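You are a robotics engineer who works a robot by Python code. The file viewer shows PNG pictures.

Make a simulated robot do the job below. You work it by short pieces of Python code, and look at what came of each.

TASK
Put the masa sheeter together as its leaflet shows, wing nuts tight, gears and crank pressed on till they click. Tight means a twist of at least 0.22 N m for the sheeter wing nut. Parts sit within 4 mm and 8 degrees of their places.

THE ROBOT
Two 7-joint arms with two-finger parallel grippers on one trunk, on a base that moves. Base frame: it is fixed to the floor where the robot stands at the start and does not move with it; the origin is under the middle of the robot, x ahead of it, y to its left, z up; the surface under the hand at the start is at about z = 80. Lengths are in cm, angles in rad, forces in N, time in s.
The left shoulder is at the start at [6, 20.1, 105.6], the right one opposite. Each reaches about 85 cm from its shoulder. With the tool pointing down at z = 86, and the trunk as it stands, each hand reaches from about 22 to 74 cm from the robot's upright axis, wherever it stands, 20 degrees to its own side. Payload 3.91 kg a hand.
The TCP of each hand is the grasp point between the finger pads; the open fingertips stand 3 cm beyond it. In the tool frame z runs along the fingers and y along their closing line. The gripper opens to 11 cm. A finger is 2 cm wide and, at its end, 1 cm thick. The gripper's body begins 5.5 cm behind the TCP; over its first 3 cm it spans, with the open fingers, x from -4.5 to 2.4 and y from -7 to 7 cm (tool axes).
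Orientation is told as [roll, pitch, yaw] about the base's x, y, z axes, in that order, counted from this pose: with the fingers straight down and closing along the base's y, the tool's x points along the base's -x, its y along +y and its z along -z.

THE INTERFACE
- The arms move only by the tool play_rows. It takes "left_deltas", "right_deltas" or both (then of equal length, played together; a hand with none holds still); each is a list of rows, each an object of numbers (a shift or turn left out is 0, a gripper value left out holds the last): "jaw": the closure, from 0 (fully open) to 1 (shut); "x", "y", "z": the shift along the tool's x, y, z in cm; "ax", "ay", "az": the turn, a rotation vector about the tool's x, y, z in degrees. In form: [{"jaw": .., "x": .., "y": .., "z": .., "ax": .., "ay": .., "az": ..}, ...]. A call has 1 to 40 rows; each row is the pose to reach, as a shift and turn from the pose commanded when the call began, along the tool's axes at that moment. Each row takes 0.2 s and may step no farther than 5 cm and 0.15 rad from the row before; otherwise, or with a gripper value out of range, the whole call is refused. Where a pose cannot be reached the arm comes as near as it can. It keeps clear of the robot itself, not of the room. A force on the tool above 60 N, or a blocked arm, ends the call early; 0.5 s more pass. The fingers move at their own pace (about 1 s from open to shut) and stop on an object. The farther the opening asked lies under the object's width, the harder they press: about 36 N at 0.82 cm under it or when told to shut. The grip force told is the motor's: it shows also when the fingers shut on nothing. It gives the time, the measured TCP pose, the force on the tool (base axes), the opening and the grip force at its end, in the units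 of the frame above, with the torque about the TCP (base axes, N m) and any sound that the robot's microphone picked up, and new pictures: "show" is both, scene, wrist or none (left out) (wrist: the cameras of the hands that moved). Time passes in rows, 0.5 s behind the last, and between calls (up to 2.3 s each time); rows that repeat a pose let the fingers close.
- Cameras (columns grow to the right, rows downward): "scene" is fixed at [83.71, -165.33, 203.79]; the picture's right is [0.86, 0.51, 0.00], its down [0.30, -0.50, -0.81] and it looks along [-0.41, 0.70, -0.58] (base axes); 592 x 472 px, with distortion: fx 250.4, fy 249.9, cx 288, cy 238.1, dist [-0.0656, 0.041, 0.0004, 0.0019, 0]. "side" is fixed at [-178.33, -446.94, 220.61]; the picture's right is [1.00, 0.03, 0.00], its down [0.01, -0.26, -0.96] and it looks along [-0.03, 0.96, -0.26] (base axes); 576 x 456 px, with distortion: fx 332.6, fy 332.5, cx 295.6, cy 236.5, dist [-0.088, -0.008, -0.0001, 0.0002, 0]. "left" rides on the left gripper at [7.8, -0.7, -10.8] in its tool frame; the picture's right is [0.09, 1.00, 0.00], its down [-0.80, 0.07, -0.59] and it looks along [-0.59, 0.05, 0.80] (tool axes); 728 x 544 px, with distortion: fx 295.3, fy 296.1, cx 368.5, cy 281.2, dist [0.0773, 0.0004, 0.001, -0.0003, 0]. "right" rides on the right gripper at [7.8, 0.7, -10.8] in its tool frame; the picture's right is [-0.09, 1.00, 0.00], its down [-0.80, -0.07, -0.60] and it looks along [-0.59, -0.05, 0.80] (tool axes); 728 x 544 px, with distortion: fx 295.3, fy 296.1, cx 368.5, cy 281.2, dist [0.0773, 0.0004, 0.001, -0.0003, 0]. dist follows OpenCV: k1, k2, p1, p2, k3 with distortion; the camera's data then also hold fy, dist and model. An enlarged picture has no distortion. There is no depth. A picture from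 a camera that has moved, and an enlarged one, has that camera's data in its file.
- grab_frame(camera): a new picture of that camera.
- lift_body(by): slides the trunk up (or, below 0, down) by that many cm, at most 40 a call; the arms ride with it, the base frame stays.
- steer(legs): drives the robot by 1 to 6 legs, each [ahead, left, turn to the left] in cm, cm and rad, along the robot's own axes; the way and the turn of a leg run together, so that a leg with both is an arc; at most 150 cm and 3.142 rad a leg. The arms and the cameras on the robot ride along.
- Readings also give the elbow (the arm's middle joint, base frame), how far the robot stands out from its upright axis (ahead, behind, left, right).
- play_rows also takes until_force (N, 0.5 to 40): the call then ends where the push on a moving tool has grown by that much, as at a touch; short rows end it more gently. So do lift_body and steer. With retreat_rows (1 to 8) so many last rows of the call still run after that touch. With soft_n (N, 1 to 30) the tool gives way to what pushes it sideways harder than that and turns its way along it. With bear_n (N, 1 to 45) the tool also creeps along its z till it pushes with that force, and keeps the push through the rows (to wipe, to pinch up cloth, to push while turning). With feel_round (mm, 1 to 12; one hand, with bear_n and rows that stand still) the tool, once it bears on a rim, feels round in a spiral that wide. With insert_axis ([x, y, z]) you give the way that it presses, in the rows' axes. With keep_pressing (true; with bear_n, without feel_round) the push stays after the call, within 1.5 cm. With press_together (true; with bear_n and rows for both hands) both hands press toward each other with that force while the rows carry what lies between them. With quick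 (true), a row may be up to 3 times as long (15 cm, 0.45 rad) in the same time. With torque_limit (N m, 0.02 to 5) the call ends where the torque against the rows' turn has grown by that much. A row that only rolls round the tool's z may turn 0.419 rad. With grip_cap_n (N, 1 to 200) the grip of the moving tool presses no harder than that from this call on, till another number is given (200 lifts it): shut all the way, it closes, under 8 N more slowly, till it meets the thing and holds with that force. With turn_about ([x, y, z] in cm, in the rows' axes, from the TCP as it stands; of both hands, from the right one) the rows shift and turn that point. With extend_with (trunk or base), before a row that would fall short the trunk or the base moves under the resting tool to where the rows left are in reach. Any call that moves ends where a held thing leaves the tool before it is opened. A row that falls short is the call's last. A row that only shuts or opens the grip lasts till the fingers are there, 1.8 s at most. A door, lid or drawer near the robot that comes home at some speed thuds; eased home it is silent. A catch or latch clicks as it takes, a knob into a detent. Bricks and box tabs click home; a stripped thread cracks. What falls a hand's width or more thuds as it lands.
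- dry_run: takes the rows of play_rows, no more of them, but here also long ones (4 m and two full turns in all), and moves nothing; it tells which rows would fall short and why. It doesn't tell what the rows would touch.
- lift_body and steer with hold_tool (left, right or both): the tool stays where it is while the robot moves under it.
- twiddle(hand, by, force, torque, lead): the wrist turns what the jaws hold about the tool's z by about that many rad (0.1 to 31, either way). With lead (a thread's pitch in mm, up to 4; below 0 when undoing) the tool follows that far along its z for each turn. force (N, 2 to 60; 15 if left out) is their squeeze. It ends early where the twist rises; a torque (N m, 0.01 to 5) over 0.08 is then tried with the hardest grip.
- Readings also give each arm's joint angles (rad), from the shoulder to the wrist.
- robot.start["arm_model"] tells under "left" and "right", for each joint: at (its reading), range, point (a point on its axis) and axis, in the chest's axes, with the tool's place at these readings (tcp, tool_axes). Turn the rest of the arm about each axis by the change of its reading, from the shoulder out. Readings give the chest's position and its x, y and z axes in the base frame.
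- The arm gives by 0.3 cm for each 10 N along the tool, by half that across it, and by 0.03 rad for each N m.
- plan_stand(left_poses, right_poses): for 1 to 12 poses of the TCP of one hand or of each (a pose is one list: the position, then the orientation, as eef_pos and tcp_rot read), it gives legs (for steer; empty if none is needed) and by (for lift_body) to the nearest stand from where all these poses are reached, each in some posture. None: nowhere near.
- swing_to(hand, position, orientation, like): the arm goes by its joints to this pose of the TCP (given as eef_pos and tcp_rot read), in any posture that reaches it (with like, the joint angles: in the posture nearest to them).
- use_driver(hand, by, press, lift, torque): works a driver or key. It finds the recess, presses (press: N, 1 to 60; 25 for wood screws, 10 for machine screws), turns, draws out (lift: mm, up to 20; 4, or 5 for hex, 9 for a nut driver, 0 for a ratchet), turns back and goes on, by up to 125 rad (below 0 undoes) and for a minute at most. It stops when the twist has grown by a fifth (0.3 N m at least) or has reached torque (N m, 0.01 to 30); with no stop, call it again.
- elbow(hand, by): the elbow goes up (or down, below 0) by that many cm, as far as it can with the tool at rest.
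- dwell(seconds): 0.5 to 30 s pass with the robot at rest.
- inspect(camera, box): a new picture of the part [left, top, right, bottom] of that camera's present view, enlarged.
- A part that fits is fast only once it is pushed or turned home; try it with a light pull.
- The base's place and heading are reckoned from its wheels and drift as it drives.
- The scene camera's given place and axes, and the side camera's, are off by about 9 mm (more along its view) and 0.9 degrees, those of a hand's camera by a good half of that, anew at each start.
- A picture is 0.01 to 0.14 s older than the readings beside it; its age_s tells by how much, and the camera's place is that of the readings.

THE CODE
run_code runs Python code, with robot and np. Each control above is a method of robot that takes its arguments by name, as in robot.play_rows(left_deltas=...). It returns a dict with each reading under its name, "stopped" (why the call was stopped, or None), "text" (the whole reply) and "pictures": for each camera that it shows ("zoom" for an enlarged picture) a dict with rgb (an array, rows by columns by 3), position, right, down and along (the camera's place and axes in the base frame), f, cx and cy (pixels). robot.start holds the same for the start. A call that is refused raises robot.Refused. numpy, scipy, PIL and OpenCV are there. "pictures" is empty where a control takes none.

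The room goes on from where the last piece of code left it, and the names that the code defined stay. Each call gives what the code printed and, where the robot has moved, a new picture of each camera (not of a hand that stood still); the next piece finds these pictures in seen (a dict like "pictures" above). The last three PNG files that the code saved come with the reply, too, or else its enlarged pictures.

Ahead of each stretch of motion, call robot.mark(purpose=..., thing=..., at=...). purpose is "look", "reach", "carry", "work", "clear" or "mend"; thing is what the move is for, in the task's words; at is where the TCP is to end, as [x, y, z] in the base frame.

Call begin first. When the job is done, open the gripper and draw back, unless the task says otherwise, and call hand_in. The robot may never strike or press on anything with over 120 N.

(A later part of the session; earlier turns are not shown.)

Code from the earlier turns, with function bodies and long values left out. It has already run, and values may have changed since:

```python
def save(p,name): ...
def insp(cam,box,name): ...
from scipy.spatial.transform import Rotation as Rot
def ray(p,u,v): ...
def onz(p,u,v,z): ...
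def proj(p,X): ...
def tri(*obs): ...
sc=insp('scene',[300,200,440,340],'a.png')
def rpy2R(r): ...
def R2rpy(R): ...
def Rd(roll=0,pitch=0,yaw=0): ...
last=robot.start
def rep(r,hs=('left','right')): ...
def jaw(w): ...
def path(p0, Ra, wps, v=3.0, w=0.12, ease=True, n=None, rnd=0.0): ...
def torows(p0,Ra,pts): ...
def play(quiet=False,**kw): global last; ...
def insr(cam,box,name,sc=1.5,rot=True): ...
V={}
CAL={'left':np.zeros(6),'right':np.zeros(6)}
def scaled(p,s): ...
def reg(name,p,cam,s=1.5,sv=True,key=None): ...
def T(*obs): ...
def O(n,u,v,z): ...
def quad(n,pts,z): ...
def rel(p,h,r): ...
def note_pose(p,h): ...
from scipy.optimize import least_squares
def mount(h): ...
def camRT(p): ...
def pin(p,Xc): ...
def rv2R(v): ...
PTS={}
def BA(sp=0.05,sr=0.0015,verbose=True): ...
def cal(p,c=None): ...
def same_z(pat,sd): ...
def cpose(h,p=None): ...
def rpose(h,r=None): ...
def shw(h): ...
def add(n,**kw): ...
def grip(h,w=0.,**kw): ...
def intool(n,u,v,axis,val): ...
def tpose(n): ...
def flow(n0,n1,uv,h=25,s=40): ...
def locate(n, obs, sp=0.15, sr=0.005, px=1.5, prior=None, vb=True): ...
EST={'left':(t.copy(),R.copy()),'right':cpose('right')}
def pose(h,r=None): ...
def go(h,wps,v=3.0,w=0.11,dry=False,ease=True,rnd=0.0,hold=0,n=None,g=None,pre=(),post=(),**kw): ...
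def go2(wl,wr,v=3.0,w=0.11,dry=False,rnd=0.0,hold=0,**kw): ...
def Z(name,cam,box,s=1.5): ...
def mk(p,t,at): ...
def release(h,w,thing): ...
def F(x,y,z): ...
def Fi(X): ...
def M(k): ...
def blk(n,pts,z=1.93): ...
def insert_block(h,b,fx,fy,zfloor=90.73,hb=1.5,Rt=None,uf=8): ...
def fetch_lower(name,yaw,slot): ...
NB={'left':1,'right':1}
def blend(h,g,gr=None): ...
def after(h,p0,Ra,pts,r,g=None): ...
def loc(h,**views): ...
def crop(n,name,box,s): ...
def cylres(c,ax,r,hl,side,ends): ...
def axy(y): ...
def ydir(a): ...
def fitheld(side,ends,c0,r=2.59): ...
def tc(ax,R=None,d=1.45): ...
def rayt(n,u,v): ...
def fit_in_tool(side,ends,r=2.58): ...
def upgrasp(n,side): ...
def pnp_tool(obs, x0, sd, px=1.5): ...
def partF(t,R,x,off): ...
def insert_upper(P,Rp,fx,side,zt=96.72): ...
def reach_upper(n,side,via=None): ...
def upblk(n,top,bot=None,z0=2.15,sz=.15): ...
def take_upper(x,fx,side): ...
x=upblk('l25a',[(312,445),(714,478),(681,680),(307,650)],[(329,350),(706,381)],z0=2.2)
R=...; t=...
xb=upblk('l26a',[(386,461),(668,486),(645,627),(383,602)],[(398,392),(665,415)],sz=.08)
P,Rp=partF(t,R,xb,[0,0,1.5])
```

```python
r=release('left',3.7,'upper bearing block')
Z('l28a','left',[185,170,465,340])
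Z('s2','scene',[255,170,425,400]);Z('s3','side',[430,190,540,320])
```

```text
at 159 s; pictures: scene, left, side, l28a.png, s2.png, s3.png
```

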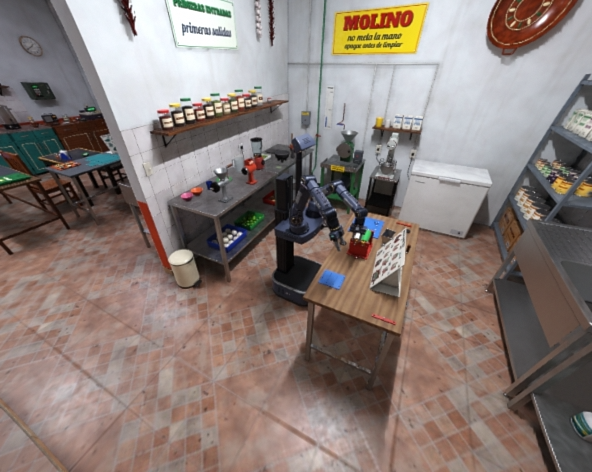

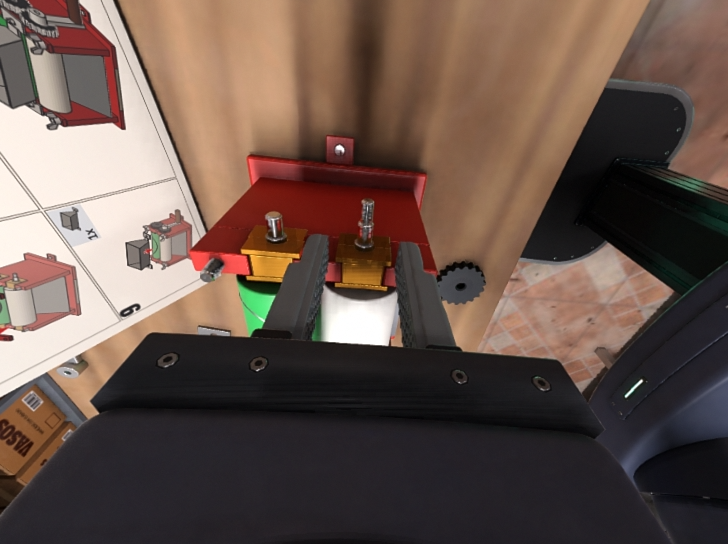

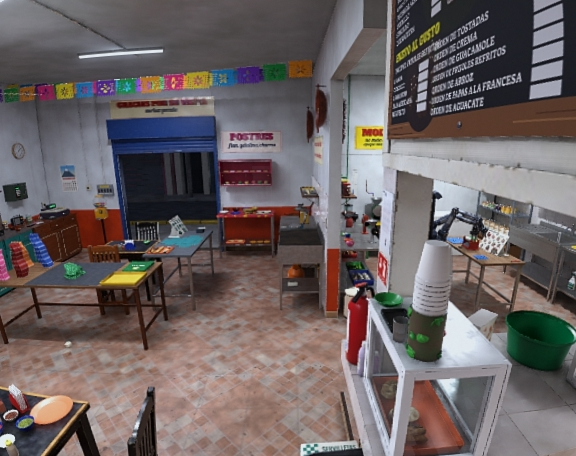

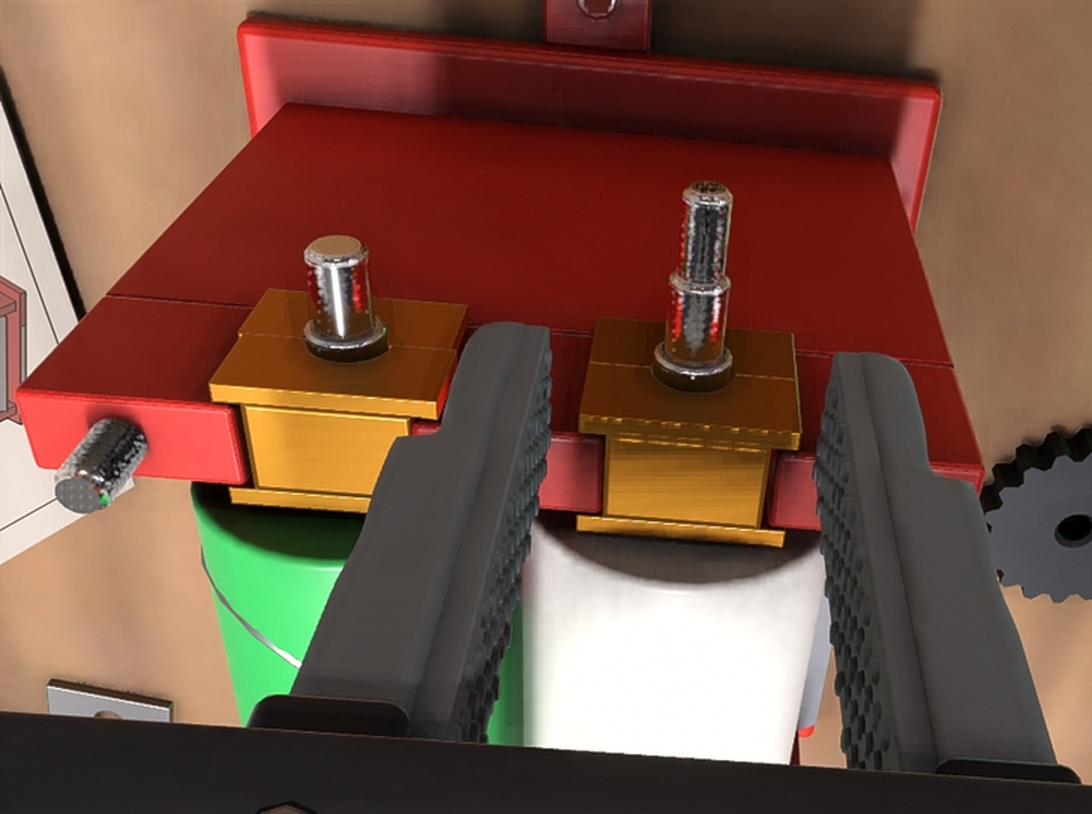

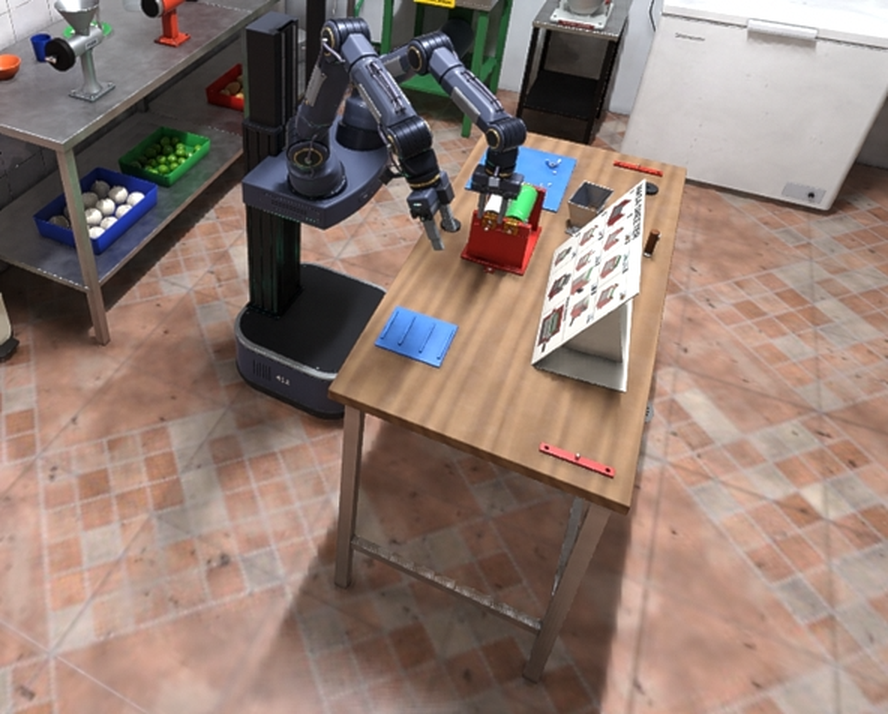

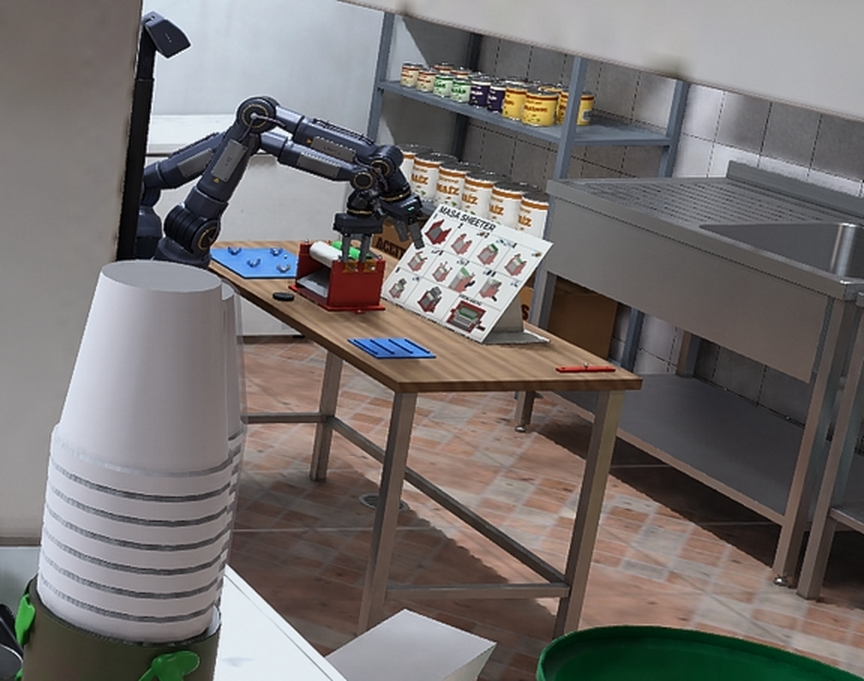

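```python
reg('sc0',sc,'scene',1,sv=False)
PTS['gear1']=np.array([41.15,-3.66,81.15])
print(Fi(PTS['boltR']),PTS['boltR'])
cr=[O('r6a',614,398,80.55),O('r8a',117,733,80.55),O('R2',430,186,80.55)];print(cr)
barL=(O('l1b',727,226,80.65)+O('l1b',635,549,80.65))/2;print('barL',O('l1b',727,226,80.65),O('l1b',635,549,80.65));g2=O('l1b',251,499,81.15);print('gear2',g2)
obs=[('sc0',PTS['gear1'],202,143),('sc0',PTS['boltR'],245,193.5),('sc0',PTS['matFR'],319,131),('sc0',g2,420,103),('sc0',O('l1b',727,226,80.65),385,78),('sc0',O('l1b',635,549,80.65),430,86),('s1',PTS['boltR'],689,146),('s1',cr[0],566,367),('sc0',M('sRF'),234,127),('sc0',M('sRB'),287,140),('sc0',M('sLF'),252,88),('sc0',M('sLB'),300,100)]
CAL['scene']=np.zeros(6)
def f(x):
    r=[]
    for n,X,u,v in obs:
        t,Rc=camRT(V[n]);r+=list((pin(V[n],(Rc@rv2R(x[3:])).T@(X-t-Rc@x[:3]))-[u,v])/1.)
    return np.array(r+list(x[:3]/1.)+list(x[3:]/.016))
s=least_squares(f,np.zeros(6),loss='soft_l1');CAL['scene']=s.x;print(s.x[:3],np.degrees(s.x[3:]),np.round(s.fun,1))
for n,uv,z in [('tabNR',(329,393),80.05),('tabFR',(630,509),80.05),('tabFL',(686,167),80.05),('barR1',(548,448),80.65),('barR2',(607,471),80.65),('legNR foot',(342,589),0),('legFR foot',(533,683),0),('baseFR',(335,420),2),('baseRR',(238,378),2)]: print(n,O('s2',*uv,z))
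print('tabNL',O('sc0',246,35,80.05),O('L0',578,66,80.05),'edge',O('L0',200,47,80.05),O('R0',200,134,80.05))
for z in(80,85,90): print(z,'chest bottom corner',O('s2',323,229,z),O('s2',390,178,z))
reg('L28',seen['left'],'left',1,sv=False)
Z('l28b','left',[500,60,728,500])
```

```text
[  0.03 -11.97  80.53] [ 55.99 -16.02  80.53]
[array([ 55.88, -39.12,  80.55]), array([ 55.51, -39.3 ,  80.55]), array([ 46.35, -39.5 ,  80.55])]
barL [74.36 50.16 80.65] [85.58 50.64 80.65]
gear2 [84.19 40.36 81.15]
[ 0.17  0.94 -0.39] [-0.23  0.31  0.78] [-0.7  0.2 -0.2 -0.2 -1.1 -1.4 -1.3  0.2  0.7 -0.8 -0.1  1.4  0.7 -0.9 -0.2  0.8 -0.3 -0.8 -2.  -0.1  1.4  0.7  1.9  0.7  0.2  0.9 -0.4 -0.3  0.3  0.9]
tabNR [ 39.04 -70.44  80.05]
tabFR [ 97.88 -67.54  80.05]
tabFL [92.12 58.73 80.05]
barR1 [ 81.9  -62.23  80.65]
barR2 [ 92.71 -61.94  80.65]
legNR foot [ 43.65 -66.96   0.  ]
legFR foot [ 94.59 -64.65   0.  ]
baseFR [ 17.23 -19.     2.  ]
baseRR [-20.08 -19.53   2.  ]
tabNL [33.85 55.42 80.05] [32.61 55.29 80.05] edge [35.02  8.02 80.05] [ 36.76 -32.46  80.05]
80 chest bottom corner [ 11.97 -21.21  80.  ] [17.69 10.3  80.  ]
85 chest bottom corner [ 14.91 -27.08  85.  ] [20.39  3.15 85.  ]
90 chest bottom corner [ 17.84 -32.96  90.  ] [23.09 -4.   90.  ]
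at 159 s; pictures: l28b.png
```

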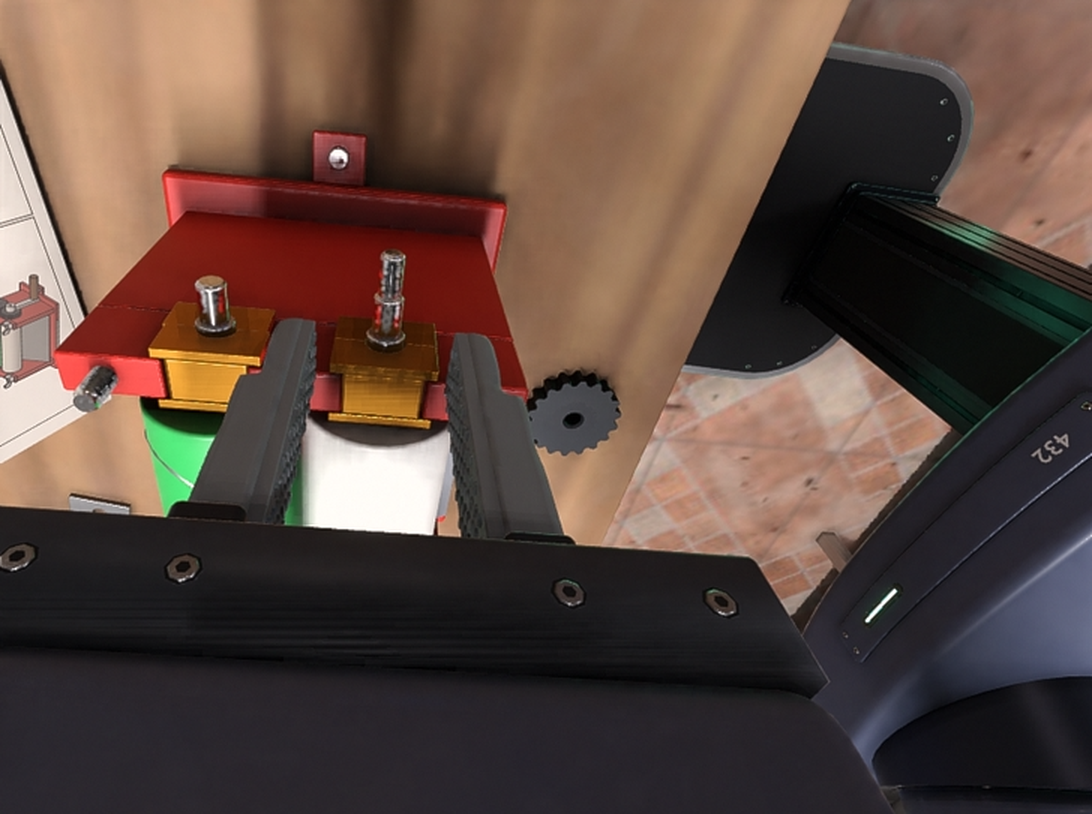

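```python
for z in(76,78,80,82,84,86):
    print(z,'hand',[O('l28b',*uv,z)[:2] for uv in[(1090,285),(965,433),(870,540),(805,625)]],'scene',[O('s2',*uv,z)[:2] for uv in[(323,229),(345,217),(370,198),(390,178)]])
for z in(20,25,28,32):
    print(z,'base',[O('R0',*uv,z)[:2] for uv in[(345,30),(390,27),(440,15),(320,15)]],[O('l28b',*uv,z)[:2] for uv in[(835,45),(750,378),(970,115)]],[O('s2',*uv,z)[:2] for uv in[(335,378),(280,358),(236,322)]])
print(robot.plan_stand(right_poses=[[87.3,-62.1,83.2,0,-.35,0.03]])['text'])
print(robot.plan_stand(left_poses=[[80,50.4,83.2,0,-.35,0.03]])['text'])
```

```text
76 hand [array([ 11.89, -14.08]), array([11.09, -2.92]), array([10.66,  8.42]), array([ 9.23, 20.38])] scene [array([  9.63, -16.51]), array([12.45, -8.52]), array([14.67,  3.44]), array([15.52, 16.03])]
78 hand [array([ 14.51, -14.63]), array([13.77, -4.16]), array([13.36,  6.46]), array([12.03, 17.67])] scene [array([ 10.8 , -18.86]), array([ 13.58, -11.  ]), array([15.77,  0.77]), array([16.6 , 13.17])]
80 hand [array([ 17.14, -15.18]), array([16.45, -5.41]), array([16.07,  4.51]), array([14.82, 14.97])] scene [array([ 11.97, -21.21]), array([ 14.71, -13.47]), array([16.86, -1.89]), array([17.69, 10.3 ])]
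82 hand [array([ 19.77, -15.72]), array([19.12, -6.65]), array([18.77,  2.55]), array([17.61, 12.27])] scene [array([ 13.15, -23.56]), array([ 15.84, -15.95]), array([17.96, -4.55]), array([18.77,  7.44])]
84 hand [array([ 22.39, -16.27]), array([21.8, -7.9]), array([21.47,  0.6 ]), array([20.4 ,  9.57])] scene [array([ 14.32, -25.91]), array([ 16.97, -18.42]), array([19.05, -7.22]), array([19.85,  4.58])]
86 hand [array([ 25.02, -16.82]), array([24.47, -9.14]), array([24.18, -1.35]), array([23.2 ,  6.87])] scene [array([ 15.49, -28.26]), array([ 18.1, -20.9]), array([20.15, -9.88]), array([20.93,  1.72])]
20 base [array([ 23.7 , -13.06]), array([24.09, -0.71]), array([23.05, 12.66]), array([ 20.41, -19.35])] [array([ -2.01, -23.71]), array([-16.73,  25.88]), array([-24.83, -18.67])] [array([ 15.86, -17.55]), array([ -3.48, -18.77]), array([-24.9 , -11.87])]
25 base [array([ 23.96, -12.77]), array([24.34, -0.99]), array([23.35, 11.77]), array([ 20.82, -18.78])] [array([  1.17, -23.66]), array([-12.71,  23.11]), array([-20.35, -18.91])] [array([ 17.72, -21.6 ]), array([ -1.08, -22.79]), array([-21.92, -16.08])]
28 base [array([ 24.12, -12.6 ]), array([24.48, -1.15]), array([23.52, 11.24]), array([ 21.07, -18.43])] [array([  3.07, -23.63]), array([-10.31,  21.45]), array([-17.67, -19.05])] [array([ 18.85, -24.03]), array([  0.35, -25.2 ]), array([-20.13, -18.6 ])]
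32 base [array([ 24.33, -12.37]), array([24.68, -1.38]), array([23.75, 10.53]), array([ 21.4 , -17.97])] [array([  5.62, -23.59]), array([-7.1 , 19.23]), array([-14.09, -19.24])] [array([ 20.34, -27.27]), array([  2.27, -28.41]), array([-17.75, -21.96])]
legs: [[30.0, -22.5, 0.0]]
by: -20.0
legs: [[22.5, 15.0, 0.0]]
by: -20.0
at 159 s; pictures: scene, side
```

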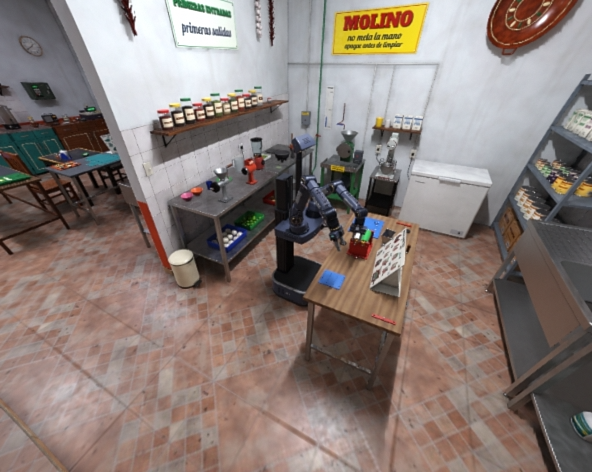

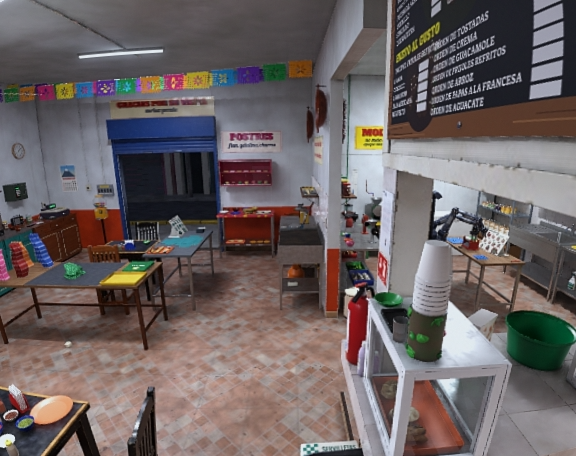

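```python
def resync():
    for h in('left','right'):
        t1,R1=cpose(h);t2,R2=rpose(h)
        EST[h]=((t1+t2)/2,R1@rv2R(Rot.from_matrix(R1.T@R2).as_rotvec()/2));NB[h]=1
def lift(by):
    global last
    last=robot.lift_body(by=by);rep(last)
    for h in EST: EST[h]=(EST[h][0]+[0,0,by],EST[h][1]);blend(h,.5)
def drive(legs):
    global last
    last=robot.steer(legs=legs);rep(last);print(last['robot x, y, heading'],last['chest position'],last['stands out']);resync()
mk('clear','upper bearing block',EST['left'][0]+[0,0,4]);lift(4)
mk('reach','right clamp bar',[87.3,-62.1,83.2])
t,R=EST['left']
wl=[(t+[-1,6,3],R,3.6),([50,26,104],Rd(0,0,2.4))];wr=[([60,-29.5,101],Rd(0,0,1.5),3.6)]
d=go2(wl,wr,v=3.4,w=.14,rnd=.8,dry=True)
if 'every row' in d['text']: r=go2(wl,wr,v=3.4,w=.14,rnd=.8)
```

```text
t 160.2 stopped: None
  left [ 53.28 -14.1  100.85] rpy [-0.23 -0.11 92.48] F [-0.1, -0.6, 0.0] M [-0.04, 0.02, 0.02] w 3.7 g 0.2 q [-0.81  1.2  -0.41  0.85  0.1   1.33  2.2 ]
  right [ 50.12 -44.09 113.9 ] rpy [  0.   -24.92   0.  ] F [0.2, -0.4, -0.1] M [0.03, 0.04, -0.02] w 6.1 g 0.1 q [-0.48  0.4  -1.21  1.46  0.42  0.98 -0.81]
16 every row is in reach
t 164.4 stopped: None
  left [ 49.91  25.99 104.05] rpy [ 0.06 -0.23  2.64] F [-0.1, 0.3, 1.0] M [-0.01, -0.04, -0.01] w 3.61 g 0.2 q [-0.15  0.48 -0.22  1.55 -0.28  1.11  0.13]
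  right [ 60.02 -29.38 101.07] rpy [0.   0.06 1.55] F [-0.2, 0.7, -0.8] M [0.0, -0.01, -0.01] w 3.59 g 0.2 q [-0.36  0.99 -1.02  1.07  0.48  1.29 -0.45]
  | left joints allow a turn about the tool's z of: [3.491, -3.84]
  | right joints allow a turn about the tool's z of: [3.665, -2.967]
at 164 s; pictures: scene, right, left, side
```

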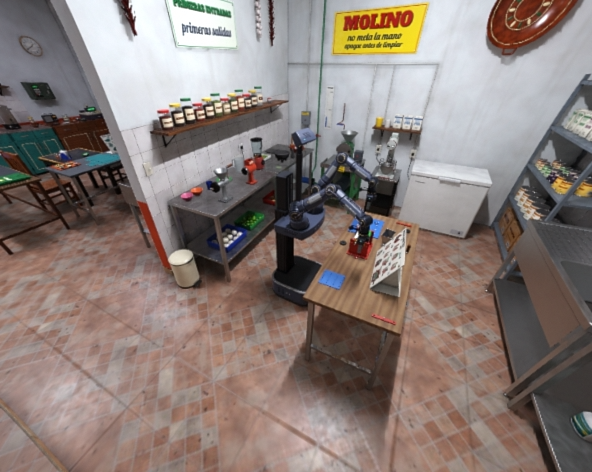

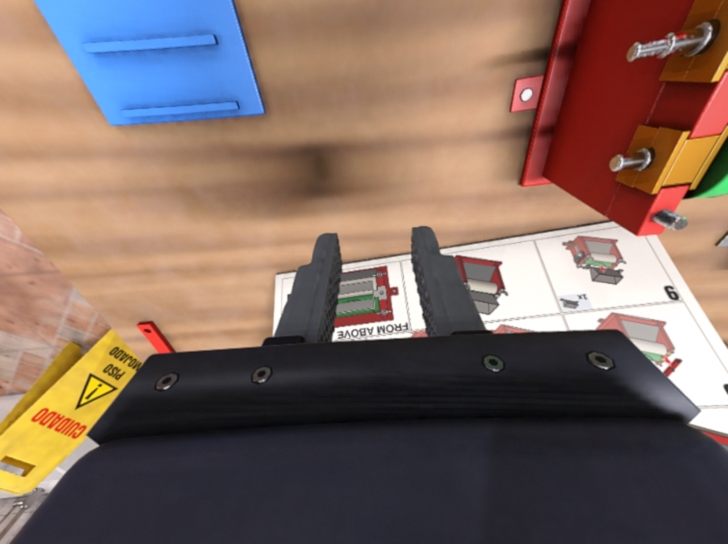

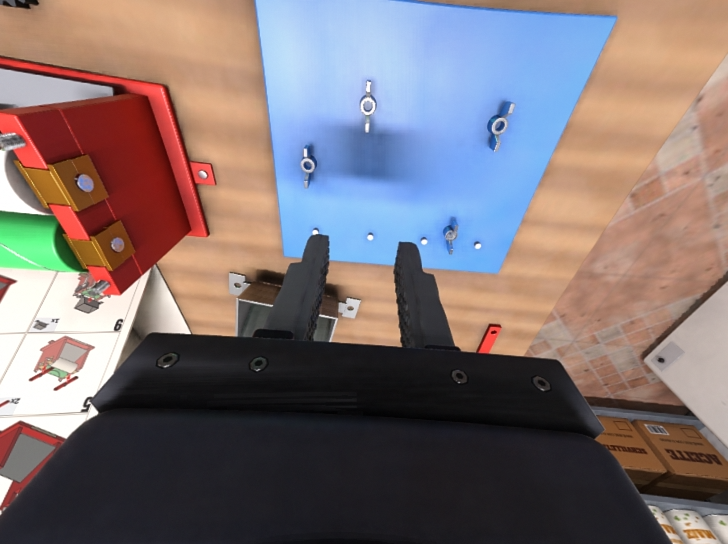

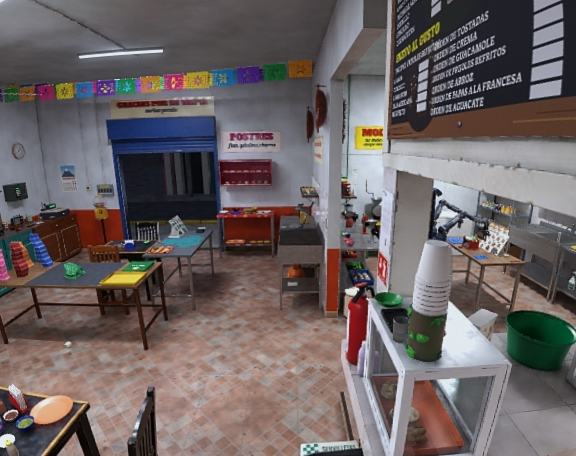

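```python
Z('r13a','right',[590,10,728,240]);Z('r13b','right',[490,50,650,200]);Z('l29a','left',[215,255,375,345])
Z('l29b','left',[290,60,530,270],);Z('l29c','left',[0,100,230,310])
drive([[20,-32,0]])
Z('r14a','right',[280,120,460,345]);save(V['r13a'],'r13a.png');save(V['l29b'],'l29b.png')
```

```text
t 167.3 stopped: None
  left [ 69.41  -5.16 103.98] rpy [ 0.11 -0.17  2.69] F [-0.4, 0.6, -0.2] M [0.03, -0.03, 0.01] w 3.61 g 0.1 q [-0.15  0.49 -0.22  1.54 -0.28  1.11  0.12]
  right [ 79.58 -60.63 101.13] rpy [-0.11  0.23  1.6 ] F [0.4, -0.7, 0.1] M [0.02, -0.01, 0.02] w 3.59 g 0.1 q [-0.36  0.99 -1.02  1.07  0.48  1.29 -0.45]
[19.73, -31.2, 0.001] [19.79, -31.28, 109.36] [64.9, 28.7, 34.1, 35.1]
at 167 s; pictures: scene, right, left, side, r14a.png, r13a.png, l29b.png
```

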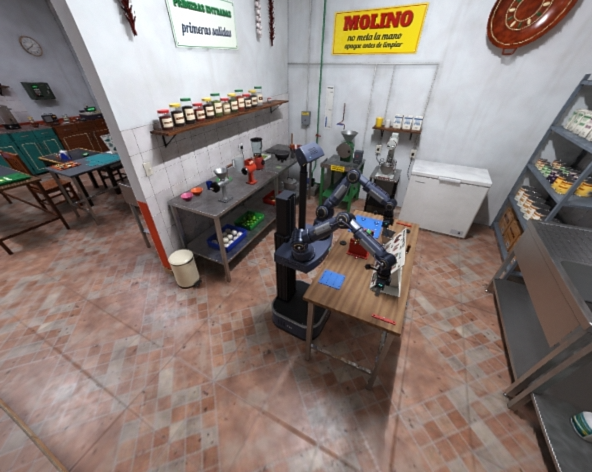

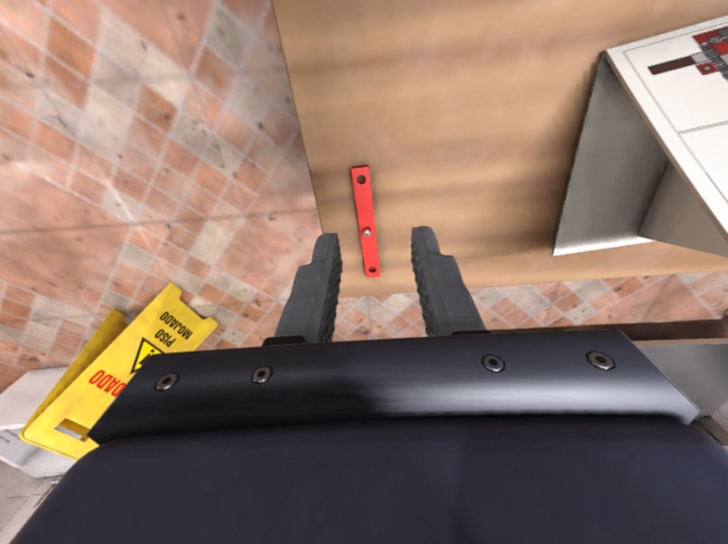

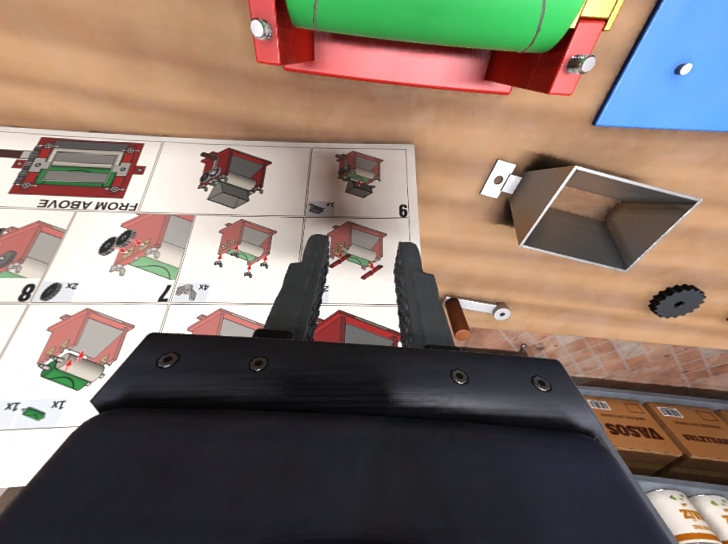

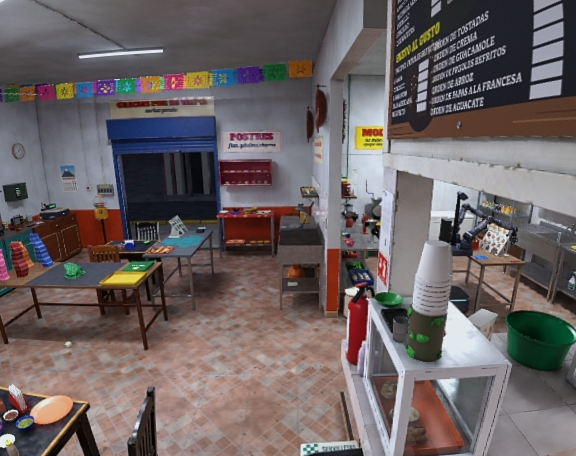

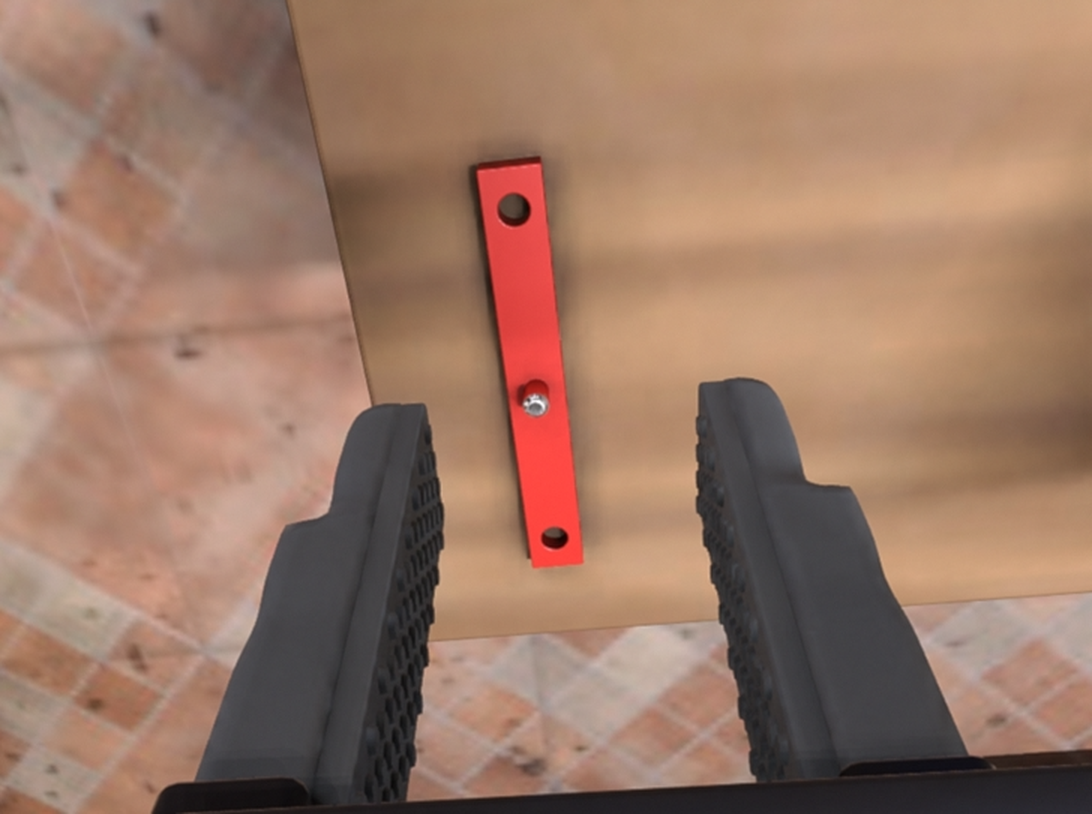

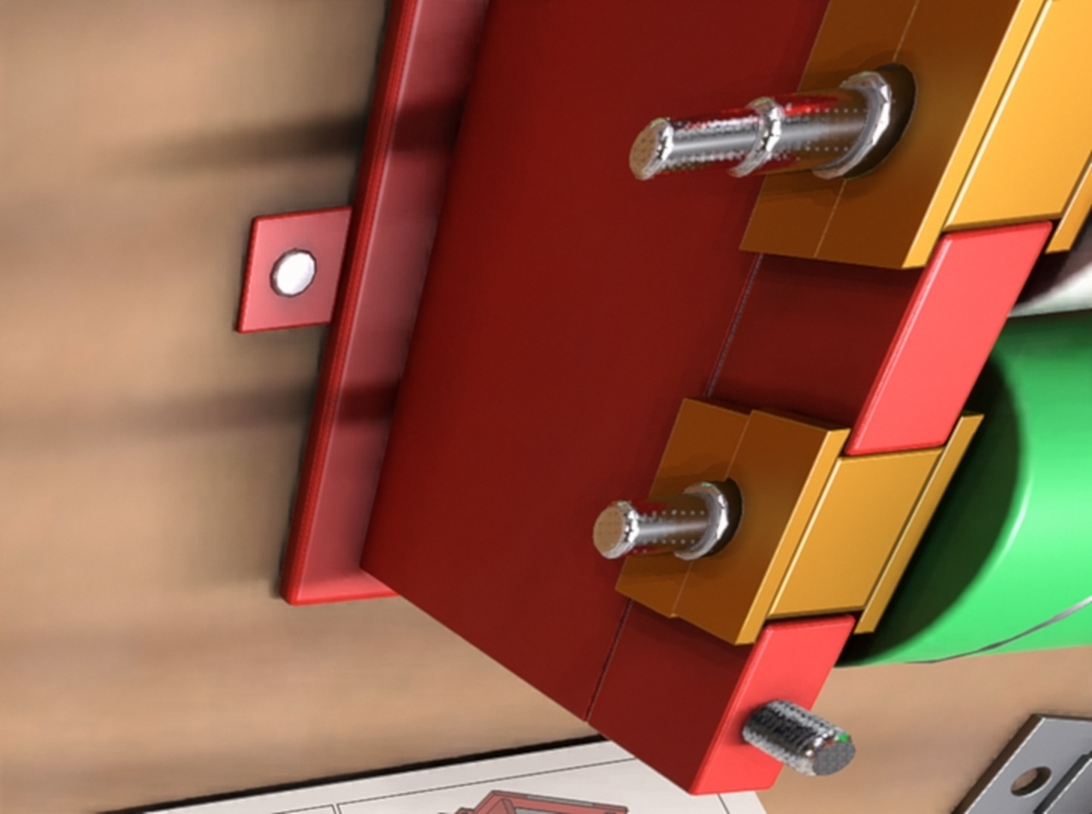

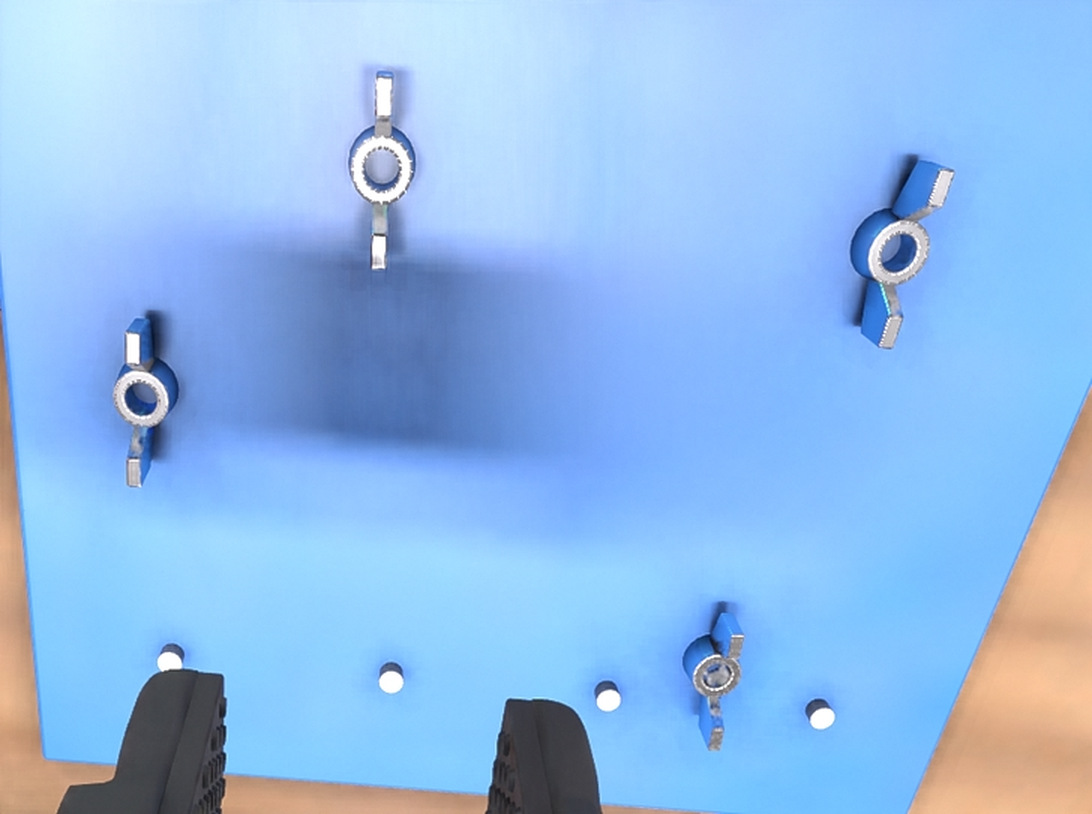

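```python
for z in(80.5,80.65,80.8):
    a=O('r14a',514,209,z);b=O('r14a',555,538,z);print(z,(a+b)/2,np.linalg.norm(b-a),np.degrees(np.arctan2(*(b-a)[1::-1])))
print([O('r14a',*uv,80.65) for uv in[(477,169),(542,164),(583,564),(532,568)]])
Z('l30d','left',[230,0,610,120])
Z('l30a','left',[470,140,720,290]);Z('l30b','left',[435,280,535,350]);Z('l30c','left',[630,260,728,335])
a=O('r14a',514,209,80.65);b=O('r14a',555,538,80.65);cB=(a+b)/2;yB=np.degrees(np.arctan2(*(b-a)[1::-1]))
d=go('right',[([cB[0],cB[1],88],Rd(0,0,yB)),([cB[0],cB[1],83],Rd(0,0,yB))],dry=True)
```

```text
80.5 [ 87.07 -61.62  80.5 ] 11.240272956810859 3.2949348174513755
80.65 [ 87.   -61.62  80.65] 11.185845954452043 3.2949348174513986
80.8 [ 86.93 -61.61  80.8 ] 11.131418952093258 3.294934817451377
[array([ 80.28, -62.88,  80.65]), array([ 80.24, -61.09,  80.65]), array([ 93.72, -60.38,  80.65]), array([ 93.8 , -62.15,  80.65])]
9 every row is in reach
at 167 s; pictures: scene, side, l30a.png, l30b.png, l30c.png
```

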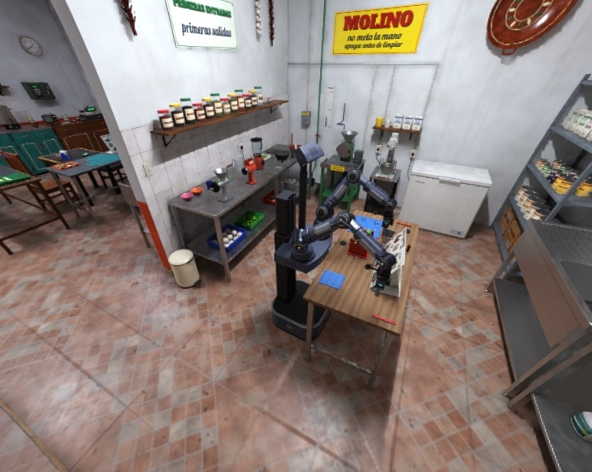

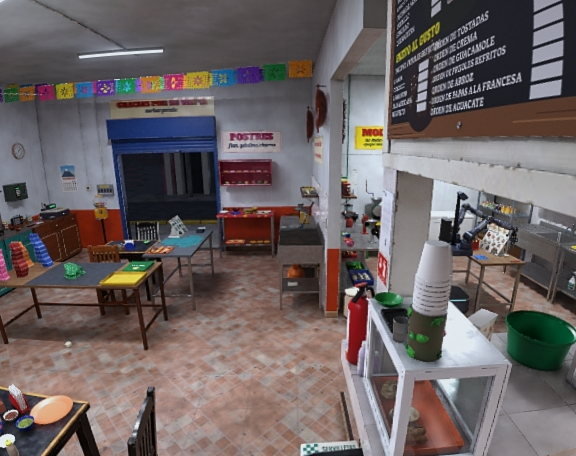

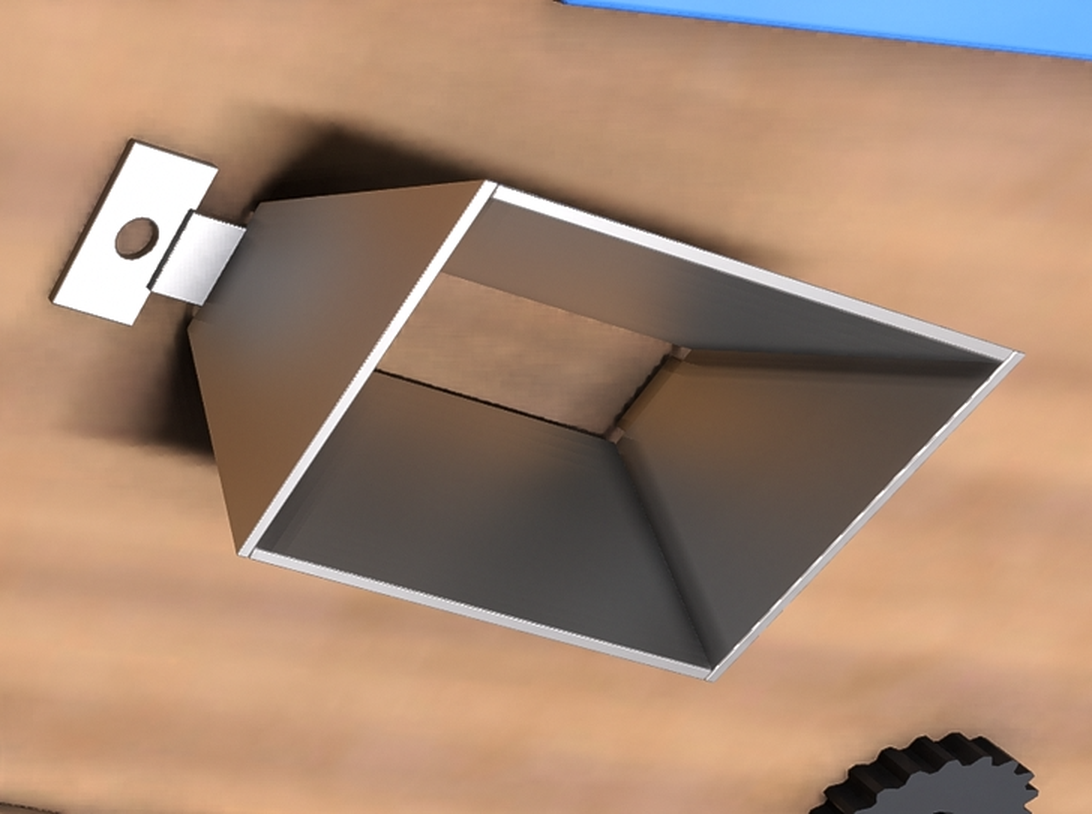

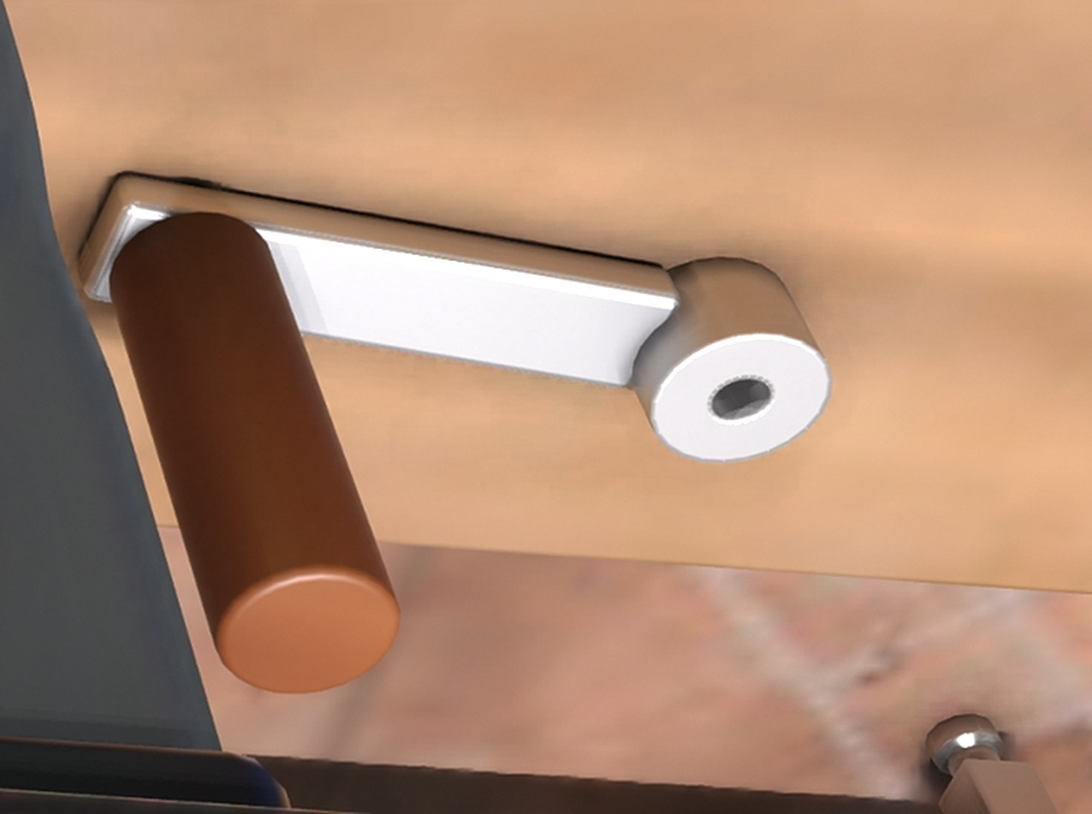

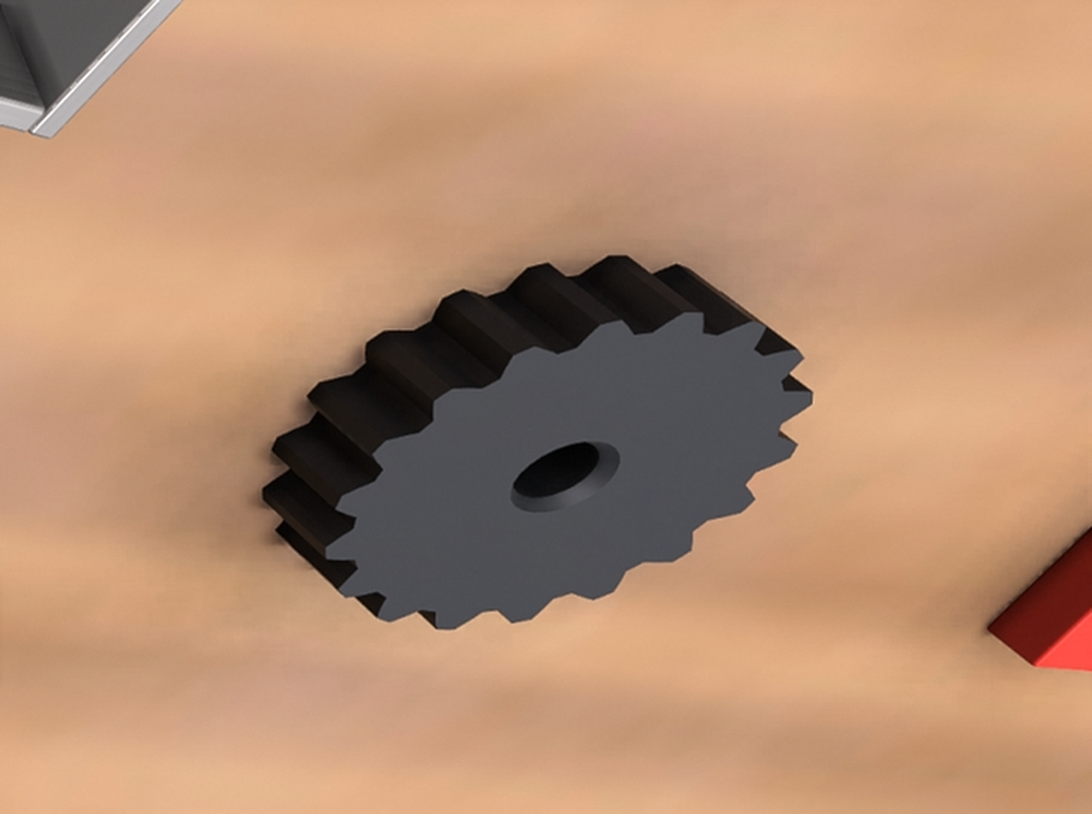

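```python
Rb=Rd(0,0,3.2)
r=go('right',[([87.05,-61.62,88],Rb),([87.05,-61.62,84.0],Rb)],v=2.6,rnd=.7)
t,R=EST['right']
r=go('right',[([t[0],t[1],82.6],R)],v=.25,ease=False,until_force=3)
Z('r15a','right',[290,100,460,345])
```

```text
t 169.7 stopped: None
  right [ 87.01 -61.56  84.04] rpy [-0.06 -0.29  3.21] F [1.0, -0.3, -1.0] M [-0.02, 0.02, -0.01] w 3.59 g 0.0 q [-0.03  1.4  -0.86  0.59  0.53  1.22 -0.37]
  | right joints allow a turn about the tool's z of: [3.491, -2.793]
  est [ 87.06 -61.58  83.99] [-0.05 -0.09  3.21]
t 171.5 stopped: stopped in row 6 (right hand): the force on the tool changed by as much as was asked; the commanded pose now lies on the row's line, as far along as the tool got
  right [ 87.13 -61.63  83.03] rpy [ 0.   -0.29  3.21] F [0.6, 0.4, 0.1] M [0.03, 0.03, 0.0] w 3.59 g 0.0 q [-0.03  1.43 -0.9   0.57  0.58  1.22 -0.38]
  | right joints allow a turn about the tool's z of: [3.491, -2.793]
  | stopped in row 6 (right hand): the force on the tool changed by as much as was asked; the commanded pose now lies on the row's line, as far along as the tool got
  est [ 87.16 -61.6   82.99] [-0.05 -0.09  3.21]
at 172 s; pictures: scene, right, side, r15a.png
```

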